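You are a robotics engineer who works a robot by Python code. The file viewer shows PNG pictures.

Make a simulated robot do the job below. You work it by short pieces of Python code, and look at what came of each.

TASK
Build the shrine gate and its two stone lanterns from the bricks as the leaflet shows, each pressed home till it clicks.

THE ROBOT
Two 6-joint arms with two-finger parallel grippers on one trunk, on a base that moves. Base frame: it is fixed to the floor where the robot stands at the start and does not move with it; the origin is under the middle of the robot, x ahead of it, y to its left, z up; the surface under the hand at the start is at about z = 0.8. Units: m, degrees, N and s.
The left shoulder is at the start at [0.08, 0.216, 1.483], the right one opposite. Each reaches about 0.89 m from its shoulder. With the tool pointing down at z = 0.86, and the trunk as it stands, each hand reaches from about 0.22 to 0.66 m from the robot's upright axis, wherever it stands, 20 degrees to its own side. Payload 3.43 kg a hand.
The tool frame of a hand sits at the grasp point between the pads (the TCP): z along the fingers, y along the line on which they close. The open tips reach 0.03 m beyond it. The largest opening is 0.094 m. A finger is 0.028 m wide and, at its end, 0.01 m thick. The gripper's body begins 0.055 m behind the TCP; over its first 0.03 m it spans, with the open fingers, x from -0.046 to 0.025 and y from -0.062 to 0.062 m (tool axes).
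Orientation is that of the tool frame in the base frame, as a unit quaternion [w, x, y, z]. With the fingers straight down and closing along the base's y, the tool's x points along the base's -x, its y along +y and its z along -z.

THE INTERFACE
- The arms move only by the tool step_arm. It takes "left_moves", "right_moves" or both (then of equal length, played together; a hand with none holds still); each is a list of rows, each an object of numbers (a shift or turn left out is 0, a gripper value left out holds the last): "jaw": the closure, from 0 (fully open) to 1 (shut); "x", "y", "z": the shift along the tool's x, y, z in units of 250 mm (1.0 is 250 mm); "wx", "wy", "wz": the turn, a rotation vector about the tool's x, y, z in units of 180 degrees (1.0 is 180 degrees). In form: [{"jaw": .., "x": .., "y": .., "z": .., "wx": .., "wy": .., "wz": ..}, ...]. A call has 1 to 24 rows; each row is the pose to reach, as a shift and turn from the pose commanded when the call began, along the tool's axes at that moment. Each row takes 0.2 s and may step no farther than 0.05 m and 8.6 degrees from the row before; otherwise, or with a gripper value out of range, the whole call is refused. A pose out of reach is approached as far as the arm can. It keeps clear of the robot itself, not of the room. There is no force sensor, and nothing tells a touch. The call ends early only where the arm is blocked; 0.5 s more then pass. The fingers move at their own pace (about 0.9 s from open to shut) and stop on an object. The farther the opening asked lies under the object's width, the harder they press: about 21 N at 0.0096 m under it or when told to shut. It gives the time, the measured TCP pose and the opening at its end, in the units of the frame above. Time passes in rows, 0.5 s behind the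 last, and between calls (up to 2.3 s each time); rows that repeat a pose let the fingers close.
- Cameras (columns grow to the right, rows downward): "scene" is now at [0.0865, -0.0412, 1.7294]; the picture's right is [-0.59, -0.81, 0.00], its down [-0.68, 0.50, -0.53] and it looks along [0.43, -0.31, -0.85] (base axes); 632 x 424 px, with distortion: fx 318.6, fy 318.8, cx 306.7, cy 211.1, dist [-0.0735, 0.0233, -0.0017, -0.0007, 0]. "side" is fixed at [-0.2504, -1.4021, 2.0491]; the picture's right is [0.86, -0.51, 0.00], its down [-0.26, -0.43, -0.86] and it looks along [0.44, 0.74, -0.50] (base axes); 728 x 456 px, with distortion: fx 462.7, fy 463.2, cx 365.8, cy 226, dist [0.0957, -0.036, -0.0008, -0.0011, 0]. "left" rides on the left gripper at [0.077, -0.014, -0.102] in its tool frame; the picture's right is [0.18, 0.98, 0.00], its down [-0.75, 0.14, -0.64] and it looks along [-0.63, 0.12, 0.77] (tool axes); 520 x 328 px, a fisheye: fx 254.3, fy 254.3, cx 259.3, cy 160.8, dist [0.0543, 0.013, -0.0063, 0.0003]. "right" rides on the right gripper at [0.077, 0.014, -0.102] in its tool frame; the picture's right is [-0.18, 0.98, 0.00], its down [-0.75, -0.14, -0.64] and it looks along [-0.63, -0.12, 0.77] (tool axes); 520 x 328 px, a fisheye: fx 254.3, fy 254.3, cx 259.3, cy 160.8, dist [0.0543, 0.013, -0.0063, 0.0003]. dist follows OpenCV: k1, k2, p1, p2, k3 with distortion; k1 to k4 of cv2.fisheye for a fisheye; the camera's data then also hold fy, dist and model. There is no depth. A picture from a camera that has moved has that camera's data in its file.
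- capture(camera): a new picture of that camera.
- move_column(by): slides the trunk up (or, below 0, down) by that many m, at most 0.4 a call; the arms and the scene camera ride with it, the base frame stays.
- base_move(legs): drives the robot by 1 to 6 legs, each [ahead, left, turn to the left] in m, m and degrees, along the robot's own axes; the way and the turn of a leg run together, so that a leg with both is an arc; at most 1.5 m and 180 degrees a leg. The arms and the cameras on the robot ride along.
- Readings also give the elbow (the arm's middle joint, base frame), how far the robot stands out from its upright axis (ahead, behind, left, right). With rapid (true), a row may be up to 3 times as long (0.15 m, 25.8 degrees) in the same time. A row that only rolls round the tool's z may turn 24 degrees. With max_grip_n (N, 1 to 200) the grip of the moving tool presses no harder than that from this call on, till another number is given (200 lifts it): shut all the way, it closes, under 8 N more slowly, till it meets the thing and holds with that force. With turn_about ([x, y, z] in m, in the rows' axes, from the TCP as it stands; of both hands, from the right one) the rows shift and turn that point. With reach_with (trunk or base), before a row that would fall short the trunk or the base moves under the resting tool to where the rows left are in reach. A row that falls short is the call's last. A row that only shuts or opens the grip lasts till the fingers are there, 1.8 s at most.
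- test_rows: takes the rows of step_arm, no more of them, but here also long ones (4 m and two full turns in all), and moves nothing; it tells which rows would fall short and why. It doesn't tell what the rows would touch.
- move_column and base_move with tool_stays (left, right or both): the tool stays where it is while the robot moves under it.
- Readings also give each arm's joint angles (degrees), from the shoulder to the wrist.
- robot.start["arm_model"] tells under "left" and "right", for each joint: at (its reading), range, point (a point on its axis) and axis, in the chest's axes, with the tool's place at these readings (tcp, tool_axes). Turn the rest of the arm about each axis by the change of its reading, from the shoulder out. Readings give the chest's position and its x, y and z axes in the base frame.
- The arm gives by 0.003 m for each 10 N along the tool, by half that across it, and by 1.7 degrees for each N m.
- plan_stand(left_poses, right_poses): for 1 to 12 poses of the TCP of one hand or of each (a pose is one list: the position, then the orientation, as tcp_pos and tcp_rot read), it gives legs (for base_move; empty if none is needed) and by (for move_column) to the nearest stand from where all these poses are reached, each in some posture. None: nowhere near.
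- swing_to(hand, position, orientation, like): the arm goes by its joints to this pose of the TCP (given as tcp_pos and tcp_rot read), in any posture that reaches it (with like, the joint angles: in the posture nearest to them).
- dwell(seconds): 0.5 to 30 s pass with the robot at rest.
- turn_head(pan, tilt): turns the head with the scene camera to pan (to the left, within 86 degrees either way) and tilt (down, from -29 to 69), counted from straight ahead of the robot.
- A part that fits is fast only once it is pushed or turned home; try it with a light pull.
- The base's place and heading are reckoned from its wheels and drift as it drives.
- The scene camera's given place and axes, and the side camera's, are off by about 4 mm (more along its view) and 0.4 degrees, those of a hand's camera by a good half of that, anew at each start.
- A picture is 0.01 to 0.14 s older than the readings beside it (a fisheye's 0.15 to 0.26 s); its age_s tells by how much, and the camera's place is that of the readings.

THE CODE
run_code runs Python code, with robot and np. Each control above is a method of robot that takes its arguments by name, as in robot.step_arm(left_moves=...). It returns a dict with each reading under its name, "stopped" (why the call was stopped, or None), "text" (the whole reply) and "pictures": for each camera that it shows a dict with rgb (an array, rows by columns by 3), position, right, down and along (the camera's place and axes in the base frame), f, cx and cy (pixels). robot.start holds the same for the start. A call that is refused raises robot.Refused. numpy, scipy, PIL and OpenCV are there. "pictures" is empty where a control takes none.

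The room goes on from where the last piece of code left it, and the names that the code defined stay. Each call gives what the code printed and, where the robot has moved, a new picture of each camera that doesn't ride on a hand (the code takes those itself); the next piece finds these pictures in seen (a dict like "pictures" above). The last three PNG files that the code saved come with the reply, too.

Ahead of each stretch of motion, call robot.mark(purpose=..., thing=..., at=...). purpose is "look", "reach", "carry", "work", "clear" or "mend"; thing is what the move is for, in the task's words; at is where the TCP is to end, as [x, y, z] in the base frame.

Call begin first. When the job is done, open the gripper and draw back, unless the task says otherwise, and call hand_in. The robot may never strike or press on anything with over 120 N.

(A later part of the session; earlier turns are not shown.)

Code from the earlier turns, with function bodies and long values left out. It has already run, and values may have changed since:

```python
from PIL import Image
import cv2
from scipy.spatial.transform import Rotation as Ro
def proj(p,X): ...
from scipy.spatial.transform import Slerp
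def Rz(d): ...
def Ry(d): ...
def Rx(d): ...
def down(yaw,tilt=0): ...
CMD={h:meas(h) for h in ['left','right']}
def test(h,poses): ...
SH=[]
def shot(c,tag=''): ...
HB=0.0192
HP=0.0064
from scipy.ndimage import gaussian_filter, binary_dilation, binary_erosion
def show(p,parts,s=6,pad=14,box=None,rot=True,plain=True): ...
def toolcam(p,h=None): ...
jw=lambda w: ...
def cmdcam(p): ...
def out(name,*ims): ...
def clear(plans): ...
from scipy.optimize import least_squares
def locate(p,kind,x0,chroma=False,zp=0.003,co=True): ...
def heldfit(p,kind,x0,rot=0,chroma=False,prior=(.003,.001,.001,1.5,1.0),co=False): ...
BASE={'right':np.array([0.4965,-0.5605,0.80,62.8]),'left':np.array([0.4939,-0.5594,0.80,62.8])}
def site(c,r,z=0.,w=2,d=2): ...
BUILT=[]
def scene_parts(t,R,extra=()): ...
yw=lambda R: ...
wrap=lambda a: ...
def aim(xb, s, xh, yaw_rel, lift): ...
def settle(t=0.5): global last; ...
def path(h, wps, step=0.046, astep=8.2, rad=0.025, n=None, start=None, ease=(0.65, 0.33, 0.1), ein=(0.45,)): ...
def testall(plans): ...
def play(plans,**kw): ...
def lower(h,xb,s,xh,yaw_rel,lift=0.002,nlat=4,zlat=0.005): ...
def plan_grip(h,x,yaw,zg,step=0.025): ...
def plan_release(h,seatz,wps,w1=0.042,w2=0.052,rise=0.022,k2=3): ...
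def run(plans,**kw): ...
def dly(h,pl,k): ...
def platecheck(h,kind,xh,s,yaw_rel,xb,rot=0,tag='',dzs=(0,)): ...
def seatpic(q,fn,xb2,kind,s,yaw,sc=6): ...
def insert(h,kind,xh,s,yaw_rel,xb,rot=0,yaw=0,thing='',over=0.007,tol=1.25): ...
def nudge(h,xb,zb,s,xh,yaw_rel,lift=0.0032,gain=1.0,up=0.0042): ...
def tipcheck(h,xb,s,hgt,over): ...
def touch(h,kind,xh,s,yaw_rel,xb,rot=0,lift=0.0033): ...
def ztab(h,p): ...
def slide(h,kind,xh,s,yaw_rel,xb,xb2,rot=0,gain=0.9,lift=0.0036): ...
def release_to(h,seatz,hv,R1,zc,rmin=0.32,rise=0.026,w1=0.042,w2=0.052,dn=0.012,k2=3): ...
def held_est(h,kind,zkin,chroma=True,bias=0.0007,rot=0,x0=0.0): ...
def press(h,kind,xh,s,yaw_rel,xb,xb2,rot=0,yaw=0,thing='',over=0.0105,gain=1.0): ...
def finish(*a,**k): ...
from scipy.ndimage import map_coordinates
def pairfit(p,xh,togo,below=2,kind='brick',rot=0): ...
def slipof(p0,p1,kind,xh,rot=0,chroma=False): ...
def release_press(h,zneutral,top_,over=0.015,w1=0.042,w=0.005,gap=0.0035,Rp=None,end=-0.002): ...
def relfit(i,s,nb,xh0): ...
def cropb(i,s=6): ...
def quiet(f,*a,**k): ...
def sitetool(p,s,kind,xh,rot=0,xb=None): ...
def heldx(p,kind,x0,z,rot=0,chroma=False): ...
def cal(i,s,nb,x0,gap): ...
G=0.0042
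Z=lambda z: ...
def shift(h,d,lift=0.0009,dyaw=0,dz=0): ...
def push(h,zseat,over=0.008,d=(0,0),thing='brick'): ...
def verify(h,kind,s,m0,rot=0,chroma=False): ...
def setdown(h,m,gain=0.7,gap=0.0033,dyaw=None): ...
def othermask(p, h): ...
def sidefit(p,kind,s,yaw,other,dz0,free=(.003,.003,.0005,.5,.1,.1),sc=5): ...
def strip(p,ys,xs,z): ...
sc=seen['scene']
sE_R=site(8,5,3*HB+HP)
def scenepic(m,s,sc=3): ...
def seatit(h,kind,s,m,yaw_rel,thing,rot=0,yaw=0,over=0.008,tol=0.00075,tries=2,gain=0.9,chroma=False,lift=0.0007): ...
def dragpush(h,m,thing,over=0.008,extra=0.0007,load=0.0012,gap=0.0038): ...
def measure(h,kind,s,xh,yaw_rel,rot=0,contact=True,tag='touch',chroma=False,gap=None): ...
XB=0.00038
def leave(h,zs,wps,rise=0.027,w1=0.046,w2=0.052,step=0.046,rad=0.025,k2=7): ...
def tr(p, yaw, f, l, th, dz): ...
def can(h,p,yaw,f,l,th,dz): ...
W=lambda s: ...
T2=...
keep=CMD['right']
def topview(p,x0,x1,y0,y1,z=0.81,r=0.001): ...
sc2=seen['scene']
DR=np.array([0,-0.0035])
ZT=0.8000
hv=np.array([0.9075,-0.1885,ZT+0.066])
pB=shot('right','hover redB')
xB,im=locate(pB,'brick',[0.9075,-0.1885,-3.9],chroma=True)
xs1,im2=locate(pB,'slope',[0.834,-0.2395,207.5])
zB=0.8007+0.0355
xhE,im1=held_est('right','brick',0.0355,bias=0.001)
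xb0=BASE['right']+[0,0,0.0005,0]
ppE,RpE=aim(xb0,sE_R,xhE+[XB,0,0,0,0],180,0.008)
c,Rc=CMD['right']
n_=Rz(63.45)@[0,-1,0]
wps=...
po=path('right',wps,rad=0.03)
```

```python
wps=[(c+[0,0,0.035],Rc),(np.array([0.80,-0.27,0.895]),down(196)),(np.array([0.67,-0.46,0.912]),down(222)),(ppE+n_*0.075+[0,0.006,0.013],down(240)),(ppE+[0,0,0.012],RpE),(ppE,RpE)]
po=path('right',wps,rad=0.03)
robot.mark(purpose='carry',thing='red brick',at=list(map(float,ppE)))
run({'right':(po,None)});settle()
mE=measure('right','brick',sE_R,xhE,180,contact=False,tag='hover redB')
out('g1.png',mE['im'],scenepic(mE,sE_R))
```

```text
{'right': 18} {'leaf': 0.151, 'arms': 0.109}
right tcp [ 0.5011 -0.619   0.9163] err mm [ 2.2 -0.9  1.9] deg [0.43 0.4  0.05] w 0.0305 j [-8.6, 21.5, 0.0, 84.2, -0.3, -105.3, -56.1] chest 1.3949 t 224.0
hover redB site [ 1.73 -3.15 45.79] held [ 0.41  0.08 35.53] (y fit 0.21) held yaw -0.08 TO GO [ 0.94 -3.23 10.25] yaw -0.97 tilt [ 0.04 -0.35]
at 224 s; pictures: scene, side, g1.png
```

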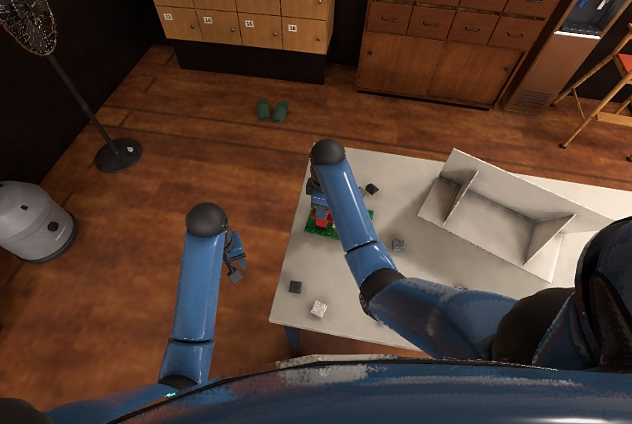

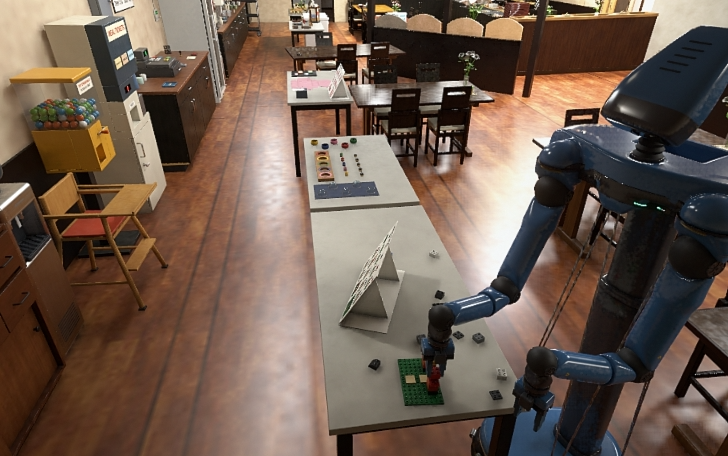

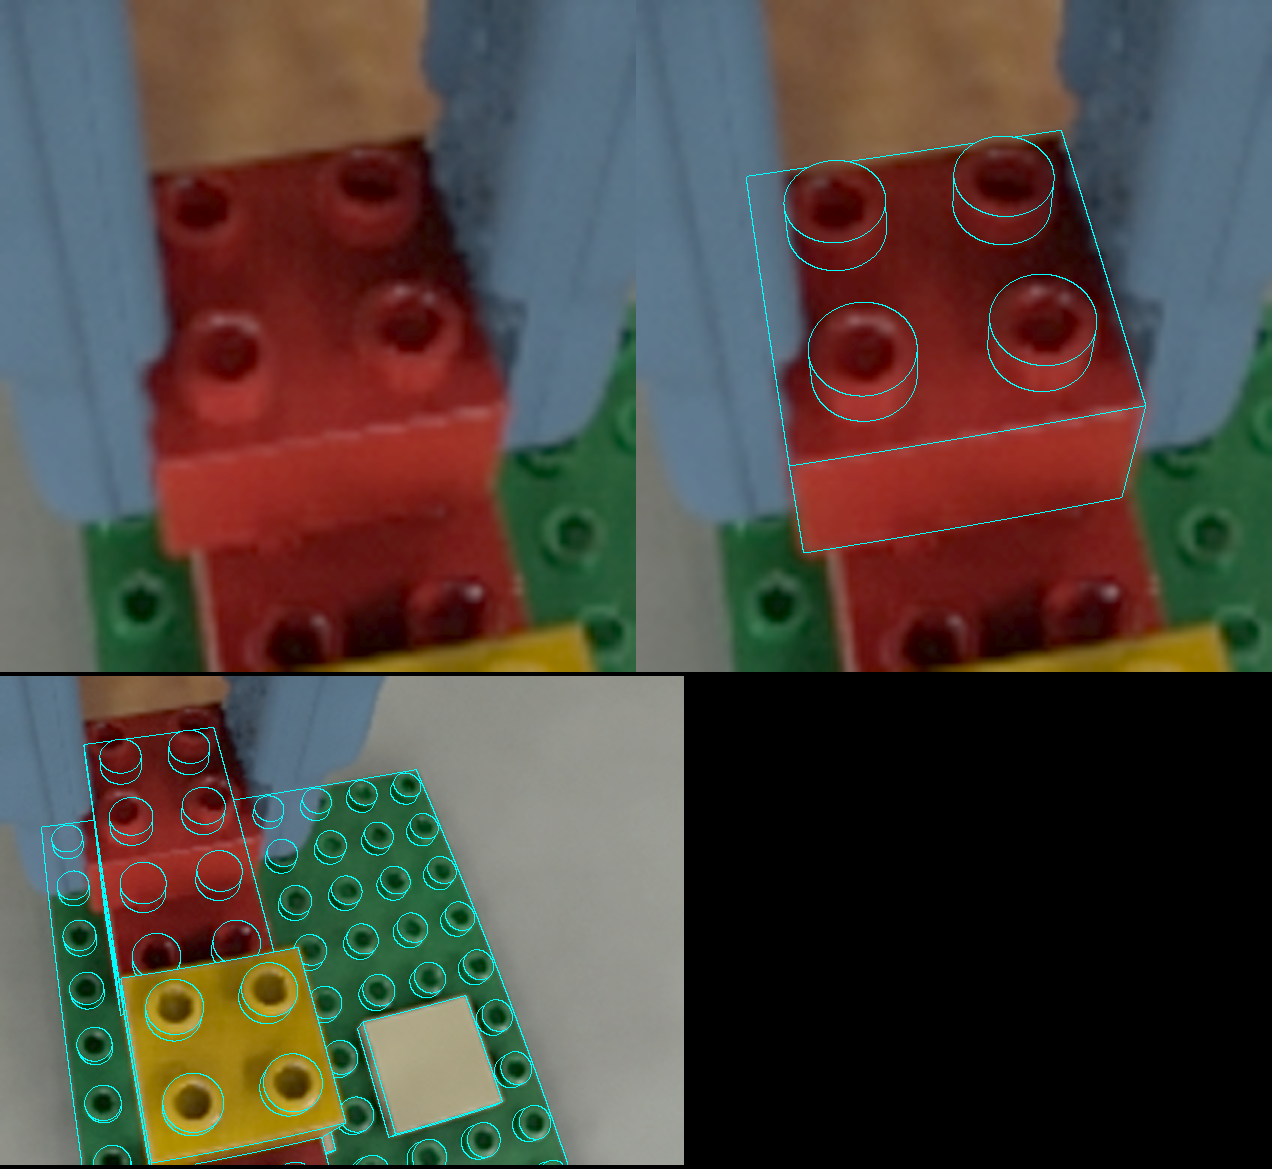

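```python
E=Ro.from_rotvec(np.radians([0.17,0.27,0.07])).as_matrix();p0_=np.array([0.7305,-0.2312,0.8922])
c,Rc=CMD['right'];CMD['right']=(p0_+E@(c-p0_),E@Rc)
def setdown(h,m,gain=0.9,gap=0.0037,dyaw=None,ff=(0,0)):
    c,Rc=CMD[h];Rn=down(yw(Rc)+(m['dy'] if dyaw is None else dyaw));sl=Slerp([0,1],Ro.from_matrix([Rc,Rn]))
    seat=c+Rc@m['st']-Rn@(m['xh'][:3]+[XB,0,0]);w=np.r_[(seat-c)[:2]*gain,0]+Rc@np.r_[ff,0];hz=c[2]-seat[2];dz=hz-gap
    n=int(np.clip(np.ceil(np.linalg.norm(w)/0.0007)+1,2,5));ts=(1-np.cos(np.pi*np.arange(1,n+1)/n))/2
    dz1=max(0,hz-0.0056)
    po=[(c+w*t-[0,0,dz1*(i+1)/n],sl(t).as_matrix()) for i,t in enumerate(ts)]
    po+=[(c+w-[0,0,(dz1+dz)/2],Rn),(c+w-[0,0,dz],Rn)]
    play({h:(po,None)});return seat[2]
def finish2(h,kind,s,m,yaw_rel,thing,rot=0,yaw=0,over=0.008,gain=0.95,ff=(0,0),lim=0.0021):
    setdown(h,m,gain=gain,ff=ff)
    m1=measure(h,kind,s,m['xh'],yaw_rel,rot,contact=True,tag='touch')
    if np.linalg.norm(m1['tg'][:2])>lim or abs(m1['xh'][2]-m['xh'][2])>0.0022: print('NOT PRESSED');out('g1.png',m1['im']);return None,m1
    seat=dragpush(h,m1,thing,over=over)
    p,xb3,fn,dn=verify(h,kind,s,m1,rot)
    out('g1.png',seatpic(cmdcam(p),fn,xb3,kind,s,yaw));return seat,m1
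BASE['right']=np.r_[mE['xb'][:2],0.7995,mE['xb'][3]];print(BASE)
seatE,mE1=finish2('right','brick',sE_R,mE,180,'red brick',ff=(0,-0.0003))
```

```text
{'right': array([ 0.4907, -0.5578,  0.7995, 62.4369]), 'left': array([ 0.4945, -0.563 ,  0.8001, 63.1   ])}
right tcp [ 0.4962 -0.6162  0.9095] err mm [-0.5 -0.2  1.7] deg [ 0.22 -0.14 -0.03] w 0.0305 j [-8.2, 22.1, 0.0, 82.0, -0.1, -104.3, -55.5] chest 1.3949 t 226.1
touch site [ 0.9   0.69 39.82] held [ 0.88  0.1  35.62] (y fit 0.28) held yaw -0.05 TO GO [-0.35  0.59  4.2 ] yaw 0.03 tilt [0.15 0.17]
right tcp [ 0.4973 -0.6164  0.9054] err mm [0.3 0.2 9.4] deg [ 0.08  0.31 -0.03] w 0.0305 j [-8.0, 21.9, 0.0, 81.4, 0.1, -103.3, -55.6] chest 1.3944 t 228.0
hand down by picture 4.6, by reading 4.1; slip 1.3 (depth fit 1.8) mm; sideways [ 0.26 -0.31]
at 228 s; pictures: scene, side, g1.png
```

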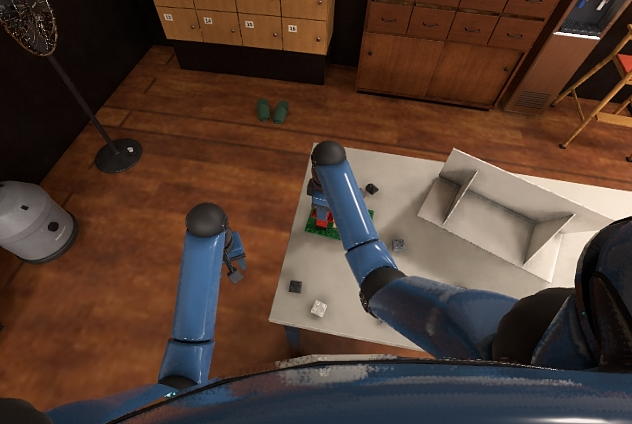

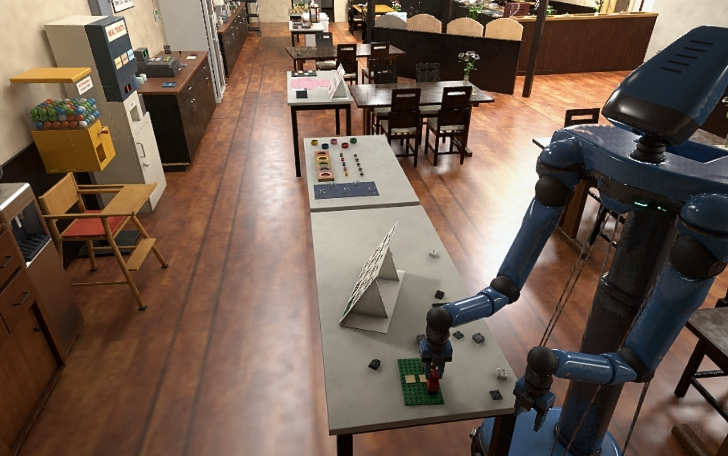

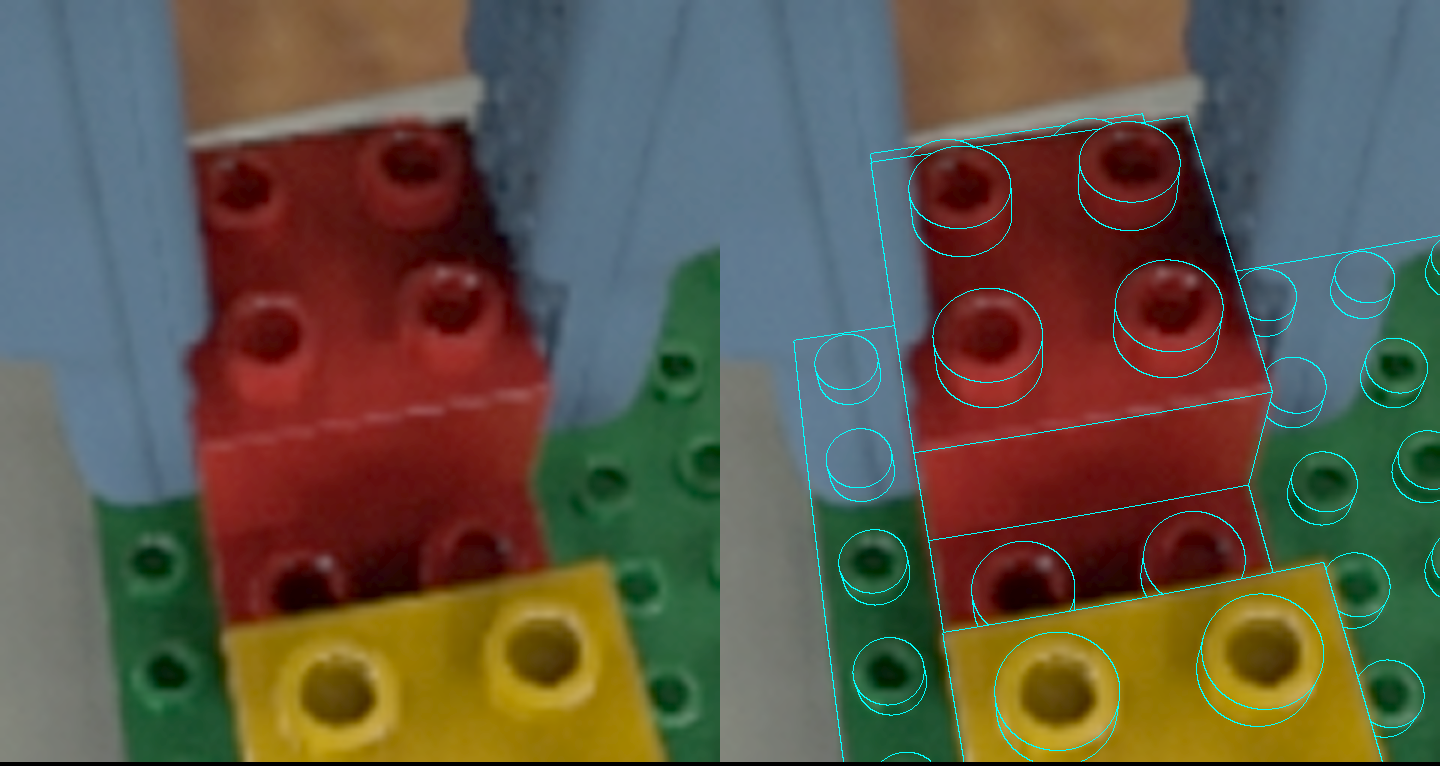

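```python
def slipreg(p0,p1,xh,kind='brick'):
    ht={'brick':HB,'slope':HB}.get(kind,HP)
    def patch(p,dz):
        xs=np.arange(-0.014,0.0141,0.0004) if kind!='beam' else np.arange(-0.014,0.05,0.0004)
        X,Y=np.meshgrid(xs+xh[0],np.arange(-0.0125,0.0105,0.0004) if p['cam']=='right' else np.arange(-0.0105,0.0125,0.0004))
        uv=proj(toolcam(p),np.c_[X.ravel(),Y.ravel(),np.full(X.size,xh[2]-ht-0.003-dz)])
        g=np.log(map_coordinates(p['rgb'].astype(float).sum(2),[uv[:,1],uv[:,0]],order=3).clip(8)).reshape(X.shape)
        g=gaussian_filter(g,1.2)-gaussian_filter(g,7);return g/np.linalg.norm(g)
    a=patch(p0,0);ds=np.arange(-0.002,0.0061,0.0001);cs=[(a*patch(p1,d_)).sum() for d_ in ds];k=int(np.argmax(cs))
    print('slip by the studs %.1f mm (match %.2f)'%(ds[k]*1000,cs[k]));return ds[k]
slipreg(mE1['p'],SH[-1],mE1['xh'])
slipreg(SH[77],SH[78],[0.0025,0,0.0336]);slipreg(SH[86],SH[87],[0.001,0,0.0334]);slipreg(SH[58],SH[59],[-0.001,0,0.0357])
```

```text
slip by the studs 0.3 mm (match 0.93)
slip by the studs 2.0 mm (match 0.92)
slip by the studs 2.3 mm (match 0.94)
slip by the studs 0.2 mm (match 0.97)
at 228 s; pictures: none, as the robot has not moved
```

```python
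BUILT.append(('brick',sE_R,0))
def verify(h,kind,s,m0,rot=0,chroma=False):
    p=shot(h,'pressed');st,xb2=sitetool(p,s,kind,m0['xh'],rot);sl=slipreg(m0['p'],p,m0['xh'],kind)
    dn=m0['st'][2]-st[2];dr=m0['p']['tcp'][0][2]-p['tcp'][0][2]
    print('hand down by picture %.1f, by reading %.1f; PART DOWN %.1f mm; sideways'%(dn*1000,dr*1000,(dn-sl)*1000),np.round((st-m0['st'])[:2]*1000,2))
    R=Rx(xb2[4])@Ry(xb2[5])@Rz(xb2[3]);R0=Rz(xb2[3])
    fn=lambda x,i=0:scene_parts(np.array(x[:3])+R0@s-R@s,R)
    return p,xb2,fn,dn-sl
hv=np.array([0.8385,-0.3125,0.8005+0.066])
pl=leave('right',seatE[2]+0.0005,[(np.array([0.615,-0.505,0.932]),down(212)),(np.array([0.73,-0.375,0.895]),down(178)),(np.array([0.80,-0.325,0.876]),down(160)),(hv,down(155))],rise=0.027)
print(np.round([p_[0] for p_ in pl[0]],3).tolist())
robot.mark(purpose='reach',thing='black beam',at=list(map(float,hv)))
run({'right':pl});settle()
pK=shot('right','hover kbeam');ZT=0.8005
xK,im=locate(pK,'beam',[0.8385,-0.3125,-25.5])
out('g1.png',im);Image.fromarray(pK['rgb'][::-1,::-1]).resize((1300,820),Image.LANCZOS).save('g2.png')
```

```text
[[0.497, -0.617, 0.905], [0.497, -0.617, 0.905], [0.497, -0.617, 0.905], [0.497, -0.617, 0.918], [0.497, -0.617, 0.932], [0.512, -0.602, 0.932], [0.542, -0.574, 0.932], [0.572, -0.546, 0.932], [0.602, -0.518, 0.932], [0.63, -0.489, 0.927], [0.656, -0.459, 0.919], [0.682, -0.429, 0.91], [0.708, -0.4, 0.902], [0.735, -0.372, 0.894], [0.765, -0.35, 0.885], [0.796, -0.329, 0.877], [0.821, -0.318, 0.871], [0.834, -0.314, 0.867], [0.838, -0.312, 0.866]]
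{'right': 19} {'leaf': 0.165, 'arms': 0.138}
right tcp [ 0.8401 -0.3132  0.867 ] err mm [ 1.6 -0.7  0.5] deg [-0.2   0.16 -0.07] w 0.0515 j [59.0, -11.4, 0.0, 115.3, 0.2, -103.9, -34.9] chest 1.3936 t 232.6
located [  0.8515  -0.3218   0.8143 -24.998 ] fit [0.284] coarse [  0.8505  -0.3211   0.8132 -25.0114]
at 233 s; pictures: scene, side, g1.png, g2.png
```

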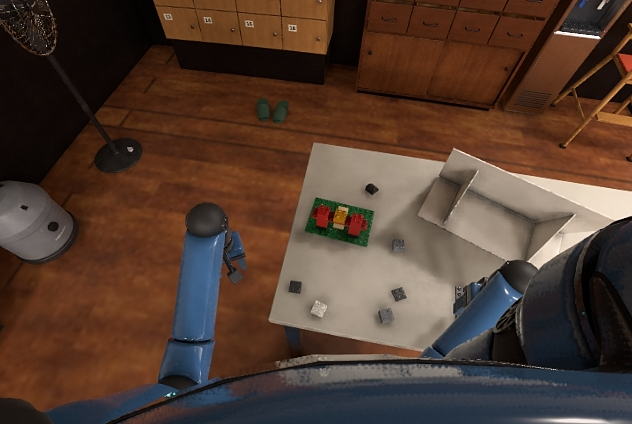

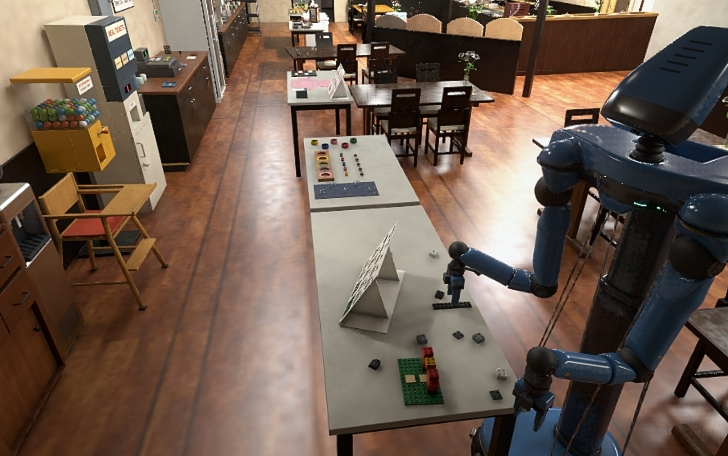

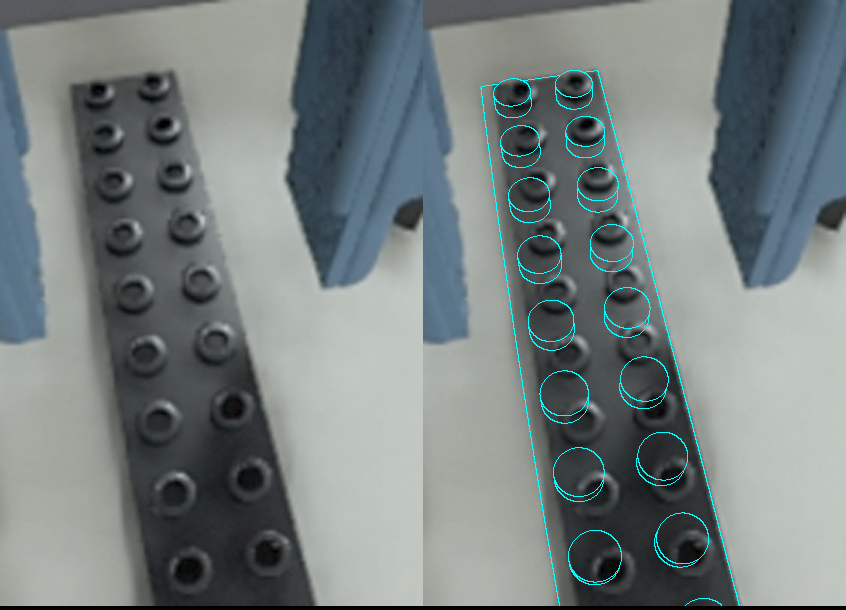

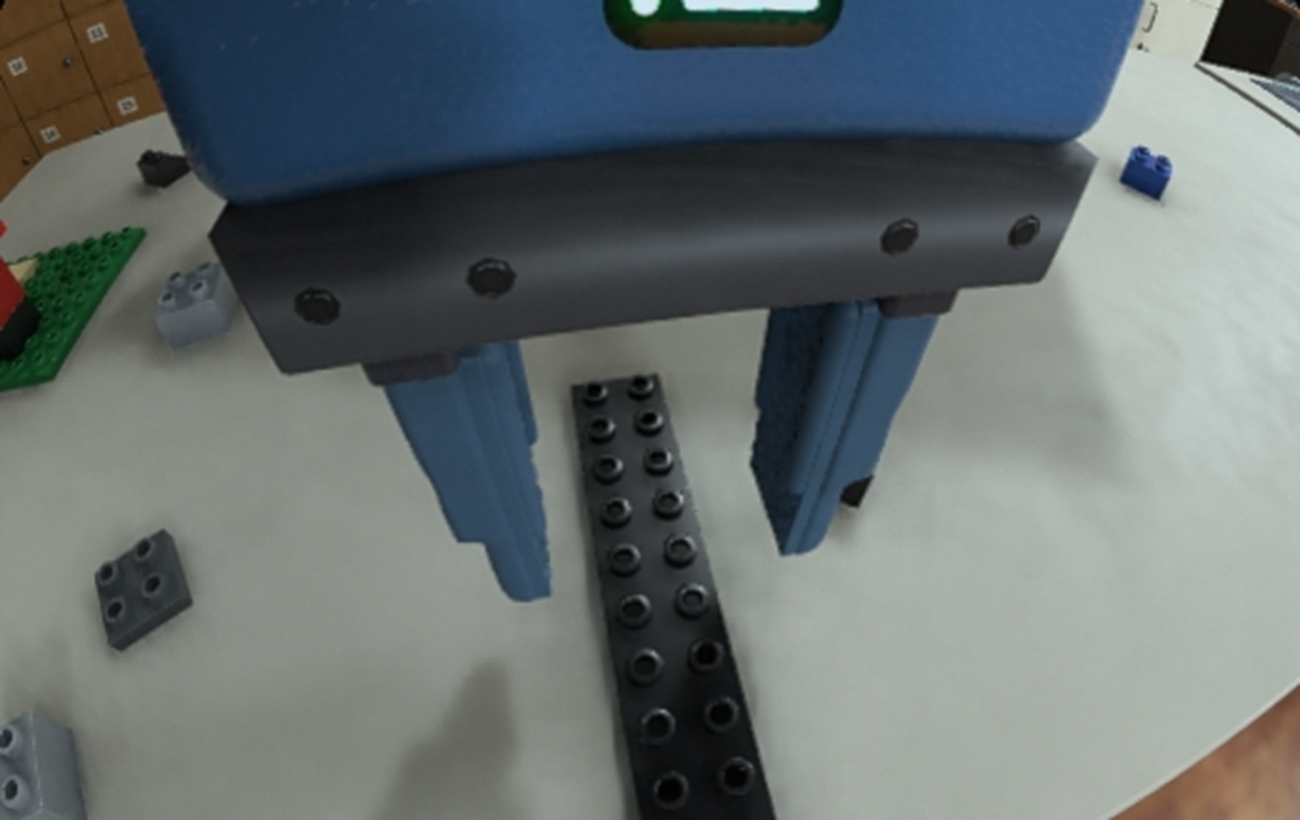

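```python
U=np.array([(594,392),(641,385),(600,429),(648,421),(607,467),(657,460),(615,511),(667,502),(624,558),(679,549),(634,609),(692,599),(645,665),(706,654),(656,725),(721,714),(670,790),(736,776)],float)
uv=np.c_[519.5-(U[:,0]+.5)/2.5,327.5-(U[:,1]+.5)/2.5]
Pm=np.array([(-0.072+0.016*i,sy,HP+0.0046) for i in range(9) for sy in(-0.008,0.008)])
q=cmdcam(pK)
r=least_squares(lambda x:(proj(q,Pm@Rz(x[3]).T+x[:3])-uv).ravel(),[0.8385,-0.3125,0.8005,-25],x_scale=[.001,.001,.001,1]);print(r.x,np.std(r.fun))
ZT=r.x[2];xK,im=locate(pK,'beam',r.x,zp=0.0005,co=False);out('g1.png',im)
print(test('right',plan_grip('right',r.x,r.x[3]+180,0.8322)[0]))
```

```text
[  0.8392  -0.3126   0.7973 -24.8014] 0.2526244412805562
located [  0.8394  -0.313    0.7993 -24.9015] fit [0.455] coarse [  0.8392  -0.3126   0.7973 -24.8014]
every row is in reach
at 233 s; pictures: scene, side, g1.png
```

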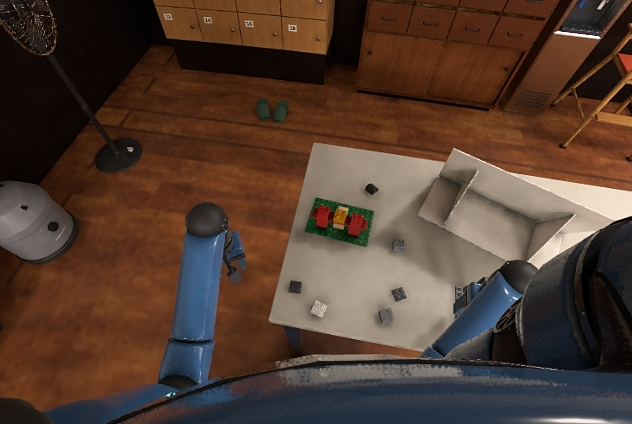

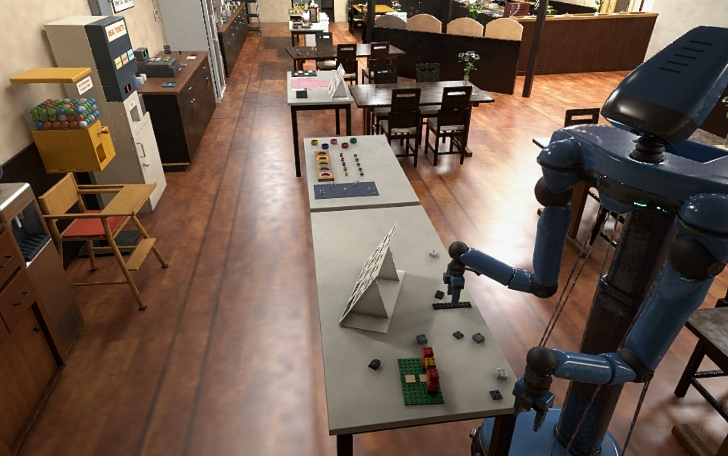

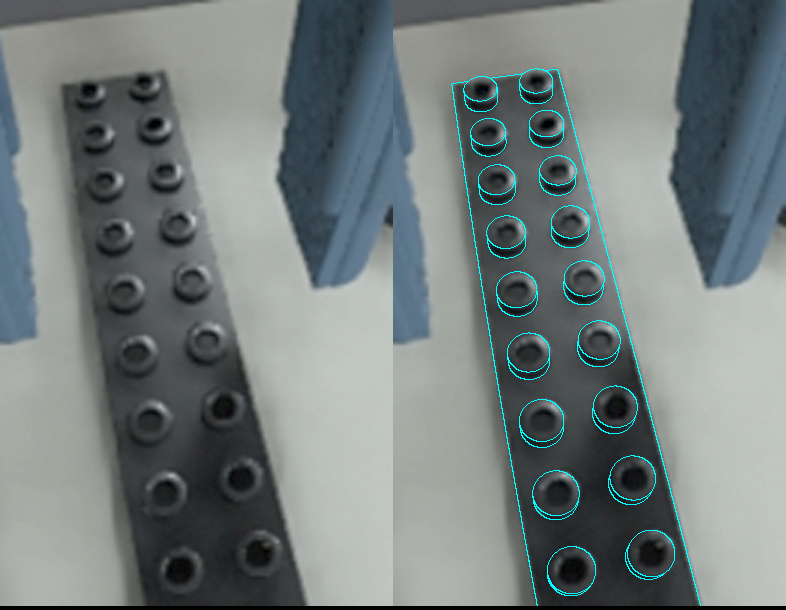

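```python
zg=0.8311
po,ja=plan_grip('right',xK,xK[3]+180,zg);ja[0]=jw(0.044)
robot.mark(purpose='reach',thing='black beam',at=[float(xK[0]),float(xK[1]),zg])
play({'right':(po,ja)})
pg=shot('right','grip kbeam')
xf,im=heldfit(pg,'beam',[0,0,0.031,0,0],0,prior=(.004,.0005,.002,0.3,0.3))
xf2,im2=heldx(pg,'beam',0,0.0305);print(xf2)
out('g1.png',im)
```

```text
right tcp [ 0.8395 -0.3122  0.8323] err mm [0.1 0.8 1.2] deg [-0.11  0.02 -0.17] w 0.031 j [59.0, -11.8, 0.0, 109.3, 0.1, -97.6, -35.0] chest 1.3936 t 235.4
held mm [ 0.6463  0.2097 31.2681] deg [ 0.0602 -0.0572] fit [0.341]
[0.001  0.0003 0.0305 0.0296 0.0659]
at 235 s; pictures: scene, side, g1.png
```

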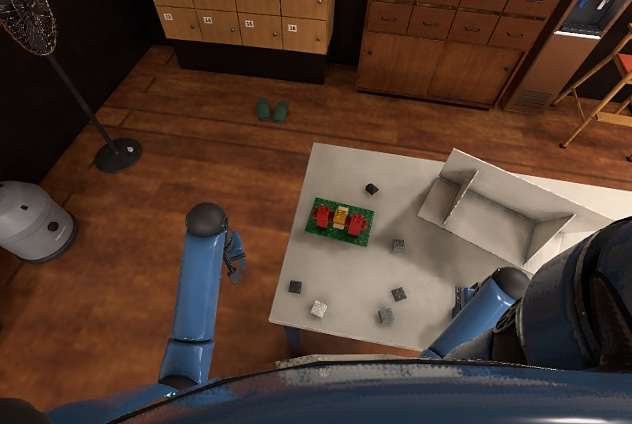

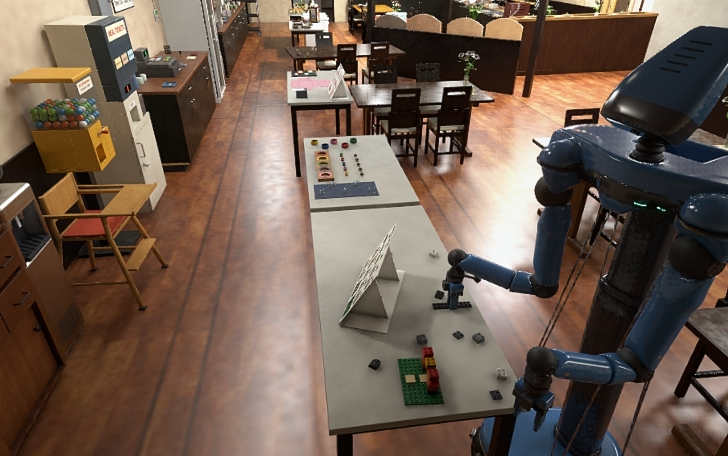

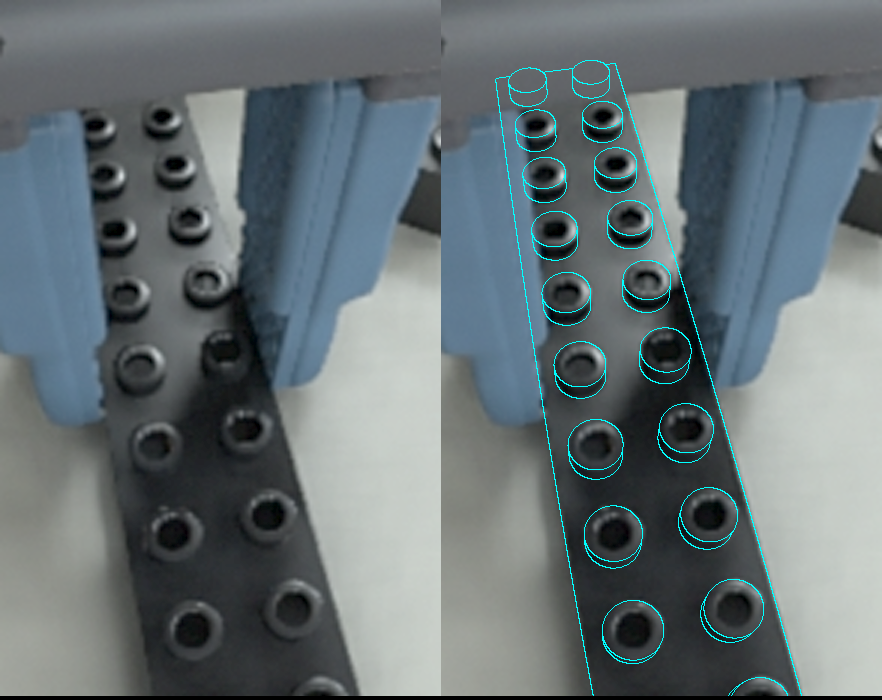

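```python
xhK=np.array([0.0008,0.0001,0.0310,0,0]);sK=site(1,5,4*HB+HP,w=10)
BASE['right']=np.r_[mE1['xb'][:2],0.7995,mE1['xb'][3]];print(BASE['right'])
ppK,RpK=aim(BASE['right'],sK,xhK+[XB,0,0,0,0],180,0.008);print(ppK)
c,Rc=CMD['right'];ax=Rz(BASE['right'][3])@[1,0,0]
wps=[(c+[0,0,0.042],Rc),(np.array([0.73,-0.352,0.903]),down(190)),(np.array([0.615,-0.392,0.928]),down(232)),(np.r_[(ppK+ax*0.13)[:2],0.934],RpK),(np.r_[ppK[:2],0.935],RpK),(ppK,RpK)]
po=path('right',wps,rad=0.03);print(np.round([p_[0] for p_ in po],3).tolist())
robot.mark(purpose='carry',thing='black beam',at=list(map(float,ppK)))
run({'right':(po,None)});settle()
mK=measure('right','beam',sK,xhK,180,contact=False,tag='hover kbeam')
out('g1.png',mK['im'],scenepic(mK,sK))
```

```text
[ 0.4914 -0.5582  0.7995 62.5508]
[ 0.5192 -0.5739  0.9281]
[[0.839, -0.313, 0.85], [0.823, -0.319, 0.877], [0.799, -0.327, 0.884], [0.775, -0.336, 0.891], [0.751, -0.344, 0.897], [0.728, -0.353, 0.903], [0.706, -0.36, 0.908], [0.685, -0.368, 0.913], [0.664, -0.375, 0.917], [0.643, -0.382, 0.922], [0.622, -0.39, 0.926], [0.6, -0.42, 0.93], [0.58, -0.458, 0.934], [0.56, -0.496, 0.934], [0.54, -0.534, 0.935], [0.527, -0.559, 0.935], [0.521, -0.571, 0.931], [0.519, -0.574, 0.928]]
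{'right': 18} {'leaf': 0.095, 'arms': 0.173}
right tcp [ 0.521  -0.5733  0.9283] err mm [1.8 0.6 0.2] deg [ 0.    0.   -0.39] w 0.031 j [-3.1, 18.1, 0.0, 91.5, 0.0, -109.5, -60.2] chest 1.3936 t 239.3
hover kbeam site [ 1.74 -0.34 38.51] held [ 1.11  0.1  31.01] (y fit 0.28) held yaw 0.17 TO GO [ 0.25 -0.44  7.5 ] yaw 0.23 tilt [-0.36 -0.  ]
at 240 s; pictures: scene, side, g1.png
```

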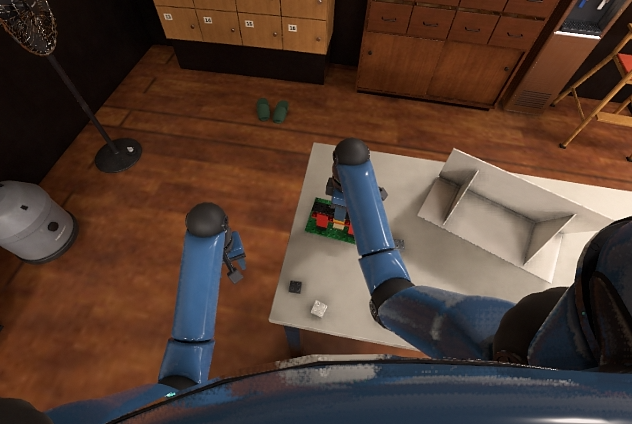

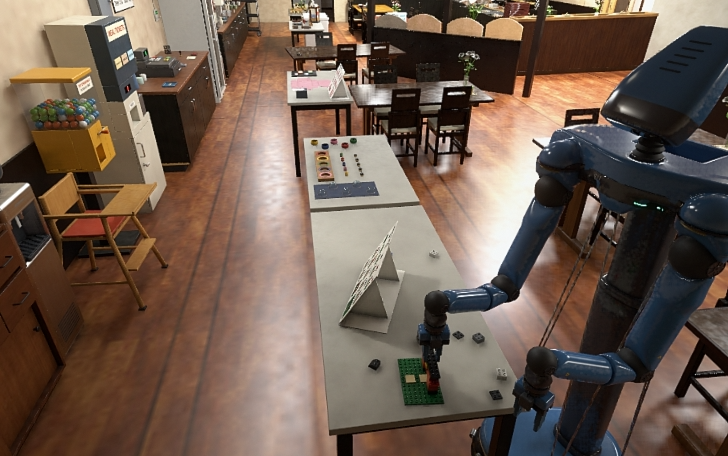

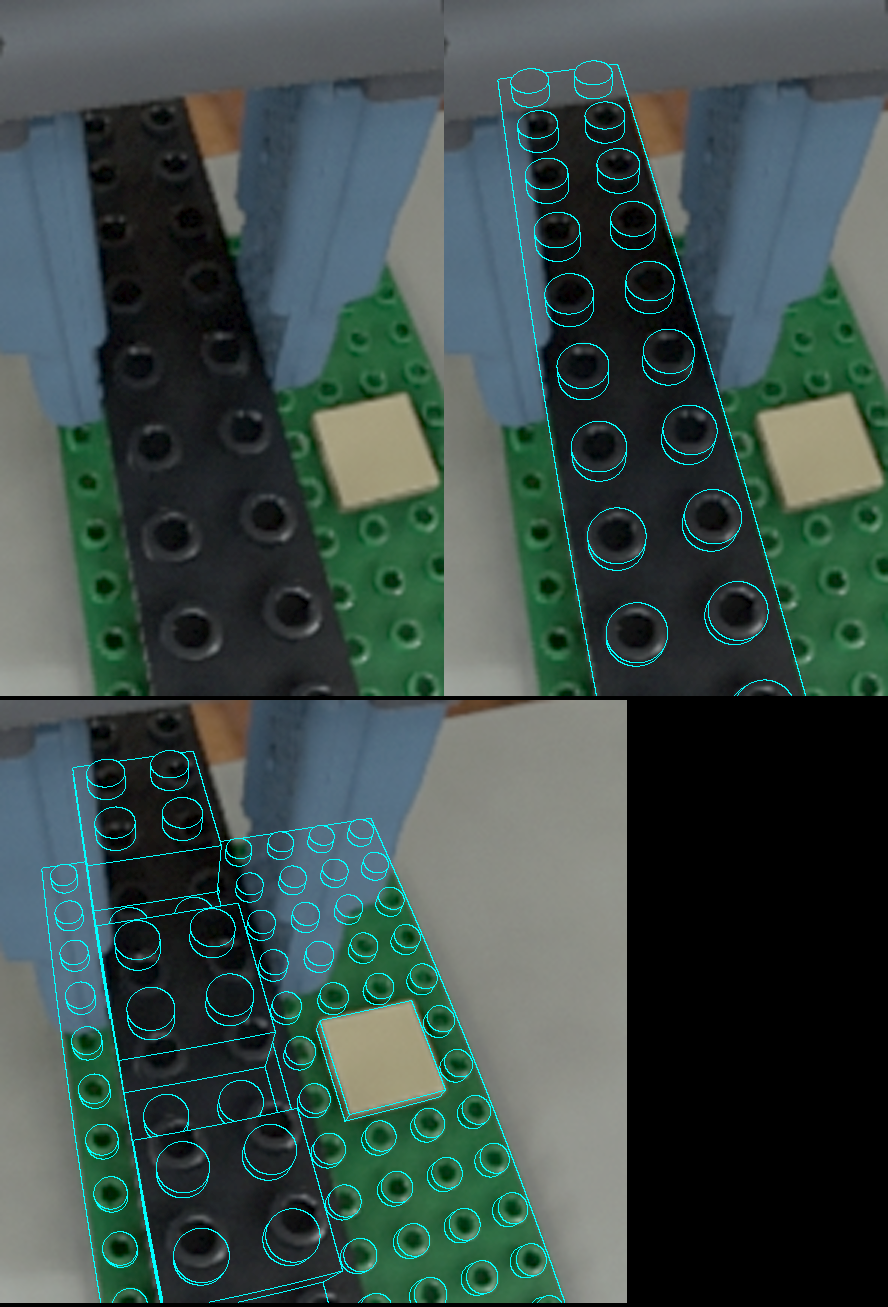

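```python
zsK=setdown('right',mK,gain=0.8,ff=(-0.0002,-0.0003),dyaw=0.2)
mK1=measure('right','beam',sK,mK['xh'],180,contact=True,tag='touch kbeam')
a=strip(mK1['p'],np.arange(0.022,-0.022,-0.0001),np.arange(0.012,0.066,0.00005),0.0246)
b=strip(mK['p'],np.arange(0.022,-0.022,-0.0001),np.arange(0.012,0.066,0.00005),0.0246)
Image.fromarray(np.clip(255*(np.clip(np.vstack([a,b]),0,255)/255)**0.55,0,255).astype(np.uint8)).save('g1.png')
```

```text
right tcp [ 0.5185 -0.5731  0.9263] err mm [-0.1  0.5  2. ] deg [-0.06  0.1   0.02] w 0.031 j [-3.1, 18.3, 0.0, 90.8, 0.0, -108.8, -60.7] chest 1.3936 t 240.9
touch kbeam site [ 2.33  1.06 35.48] held [ 0.99  0.07 31.29] (y fit 0.18) held yaw 0.2 TO GO [0.96 0.98 4.2 ] yaw -0.37 tilt [-0.19  0.04]
at 241 s; pictures: scene, side, g1.png
```

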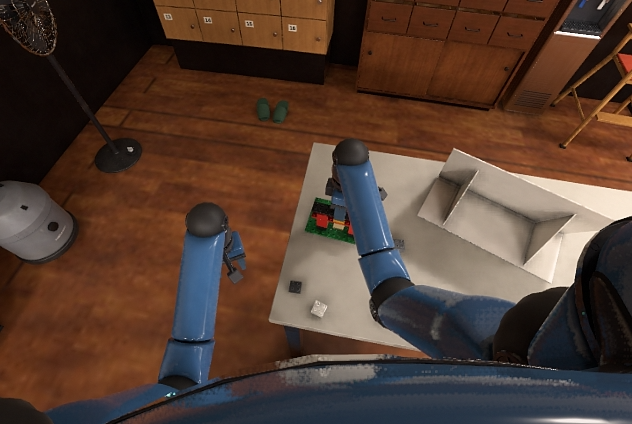

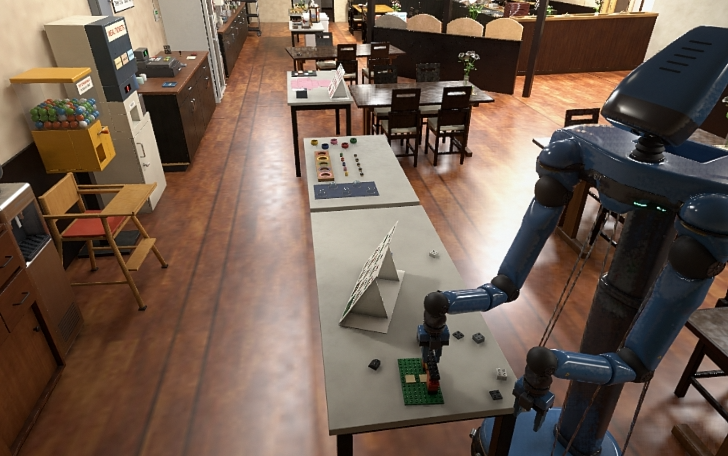

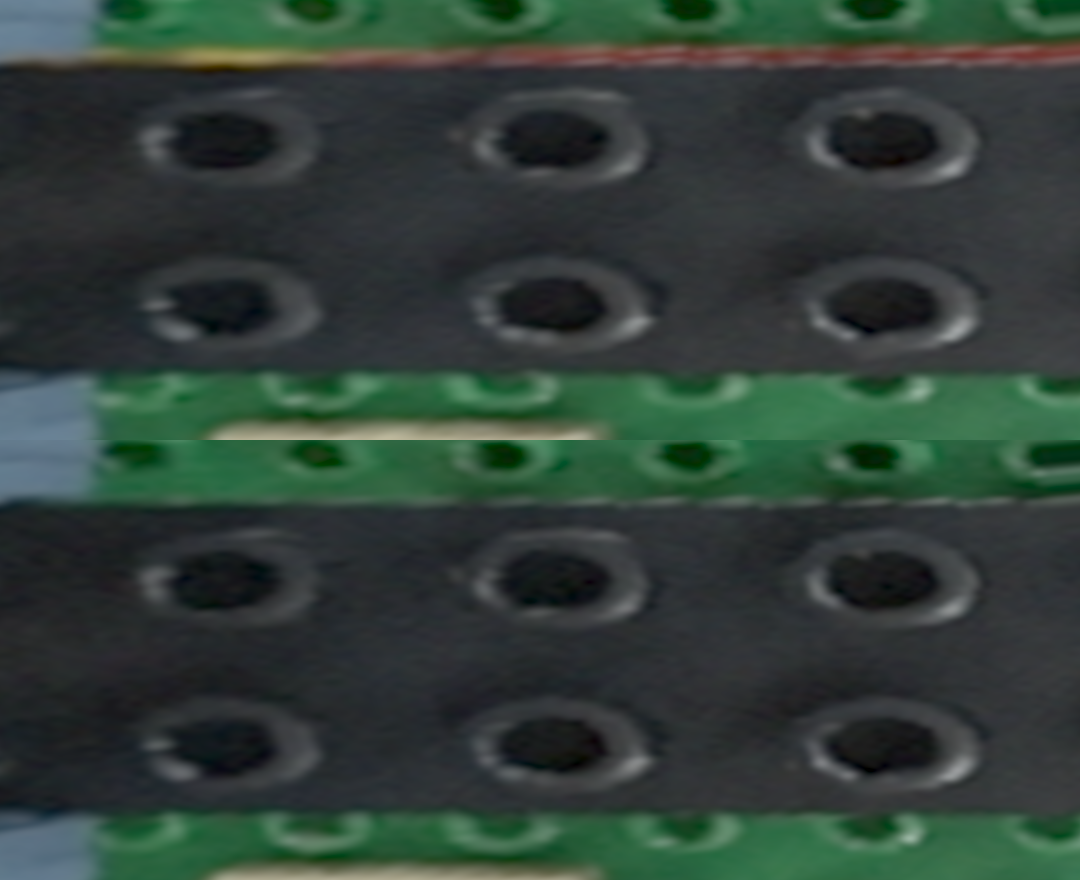

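```python
def dragpush(h,m,thing,over=0.008,extra=0.0007,load=0.0012,gap=0.0038,dyaw=0):
    c,Rc=CMD[h];w=Rc@np.r_[m['tg'][:2],0];L=np.linalg.norm(w);w2=w*(1+extra/max(L,1e-4)) if L>0.0004 else w
    seat=np.r_[(c+w)[:2],c[2]-gap];dz=np.array([0,0,load]);Rn=Rz(dyaw)@Rc
    n=int(np.clip(np.ceil(np.linalg.norm(w2)/0.0006),1,5))
    po=[(c-dz+w2*(i+1)/n,Rz(dyaw*(i+1)/n)@Rc) for i in range(n)]+([(c-1.6*dz+w2,Rn)] if L>0.0004 else [])
    po+=[(np.r_[(c+(w+w2)/2)[:2],seat[2]-0.0005],Rn)]+[(seat+[0,0,-k*over],Rn) for k in(0.55,0.9,1,1)]
    robot.mark(purpose='work',thing=thing,at=list(map(float,seat)))
    play({h:(po,None)});return seat
m=dict(mK1);m['tg']=np.array([0.0007,0.00115,0.0042])
seatK=dragpush('right',m,'black beam',over=0.010,dyaw=-0.35)
p,xb3,fn,dn=verify('right','beam',sK,mK1)
a=strip(p,np.arange(0.022,-0.022,-0.0001),np.arange(0.012,0.066,0.00005),0.0246)
Image.fromarray(np.clip(255*(np.clip(a,0,255)/255)**0.55,0,255).astype(np.uint8)).save('g1.png')
print(wrap(xb3[3]+180-yw(CMD['right'][1])))
```

```text
right tcp [ 0.5211 -0.5737  0.9235] err mm [ 1.1 -0.1 13. ] deg [0.21 0.53 0.12] w 0.0308 j [-3.2, 18.1, 0.0, 90.4, -0.3, -108.1, -60.5] chest 1.3936 t 243.1
slip by the studs 0.2 mm (match 0.93)
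hand down by picture 1.6, by reading 2.8; PART DOWN 1.4 mm; sideways [-0.68 -0.46]
0.37177148603541355
at 243 s; pictures: scene, side, g1.png
```

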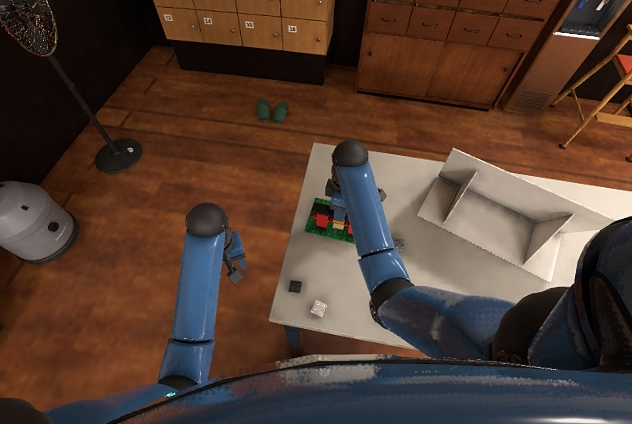

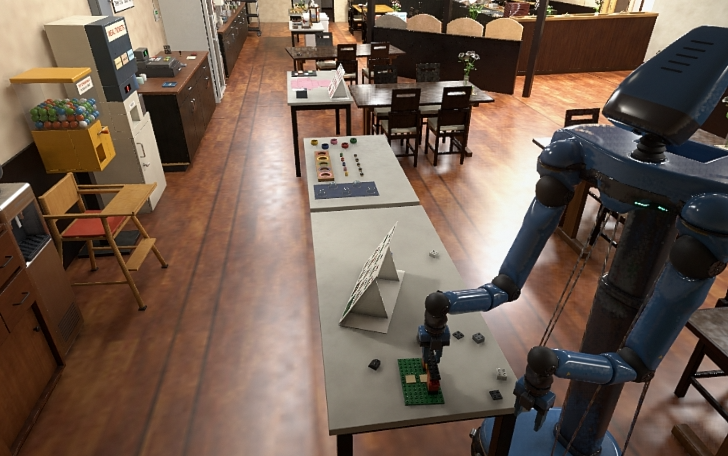

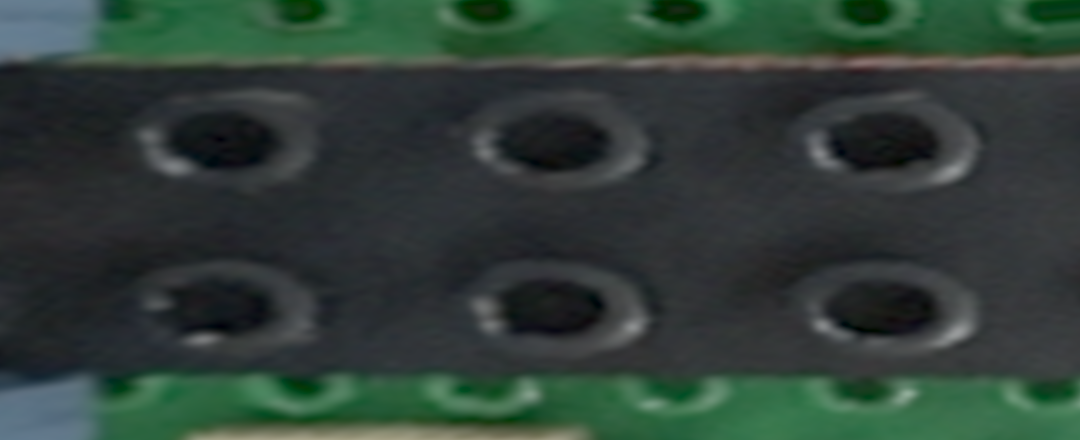

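```python
def release_press(h,zneutral,top_,ramp,w1=0.042,w=0.005,gap=0.003,rise=0.006):
    c,R=CMD[h];c=np.r_[c[:2],zneutral];up=top_+[0,0,gap+rise]
    po=[(c,R)]*3+[(np.r_[c[:2],(c[2]+up[2])/2],R),(np.r_[c[:2]+0.3*(up-c)[:2],up[2]],R),(up,R),(up,R),(up,R)]
    ja=[None,jw(w1),None,None,None,jw(w),None,None]
    po+=[(top_+[0,0,dz],R) for dz in[gap+0.0015,gap-0.002]+[-r for r in ramp]]
    return po,ja+[None]*(len(po)-8)
c,Rc=CMD['right'];zs=mK1['p']['cmd'][0][2]-G
topK=np.r_[(c+Rc[:,0]*0.001)[:2],zs-0.0313+HP+0.0046+0.03];print(topK)
robot.mark(purpose='work',thing='black beam',at=list(map(float,topK)))
play({'right':release_press('right',zs+0.0028,topK,[0.006,0.011,0.015,0.0175,0.0195,0.0205,0.0205])})
def tipgap(h,s,hgt,kind='brick',rot=0):
    p=shot(h,'tip');st,xb2=sitetool(p,s,kind,[0,0,0.03+hgt,0,0],rot)
    print('tips above the seated top %.2f mm; site'%((st[2]-0.03-hgt)*1000),np.round(st*1000,2),'tilt',np.round(xb2[4:],2));return dict(p=p,st=st,xb=xb2)
mt=tipgap('right',sK,HP+0.0046,'beam')
xb2=mt['xb'];R=Rx(xb2[4])@Ry(xb2[5])@Rz(xb2[3]);R0=Rz(xb2[3])
out('g1.png',show(cmdcam(mt['p']),scene_parts(np.array(xb2[:3])+R0@sK-R@sK,R,[('beam',sK,0)]),4))
```

```text
[ 0.5204 -0.5727  0.9298]
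right tcp [ 0.5219 -0.5733  0.93  ] err mm [ 1.5 -0.6 20.7] deg [0.18 0.37 0.12] w 0.006 j [-3.1, 18.6, 0.0, 90.6, -0.2, -109.0, -60.7] chest 1.3944 t 248.0
tips above the seated top -0.27 mm; site [ 0.67  1.15 40.73] tilt [-0.18 -0.06]
at 248 s; pictures: scene, side, g1.png
```

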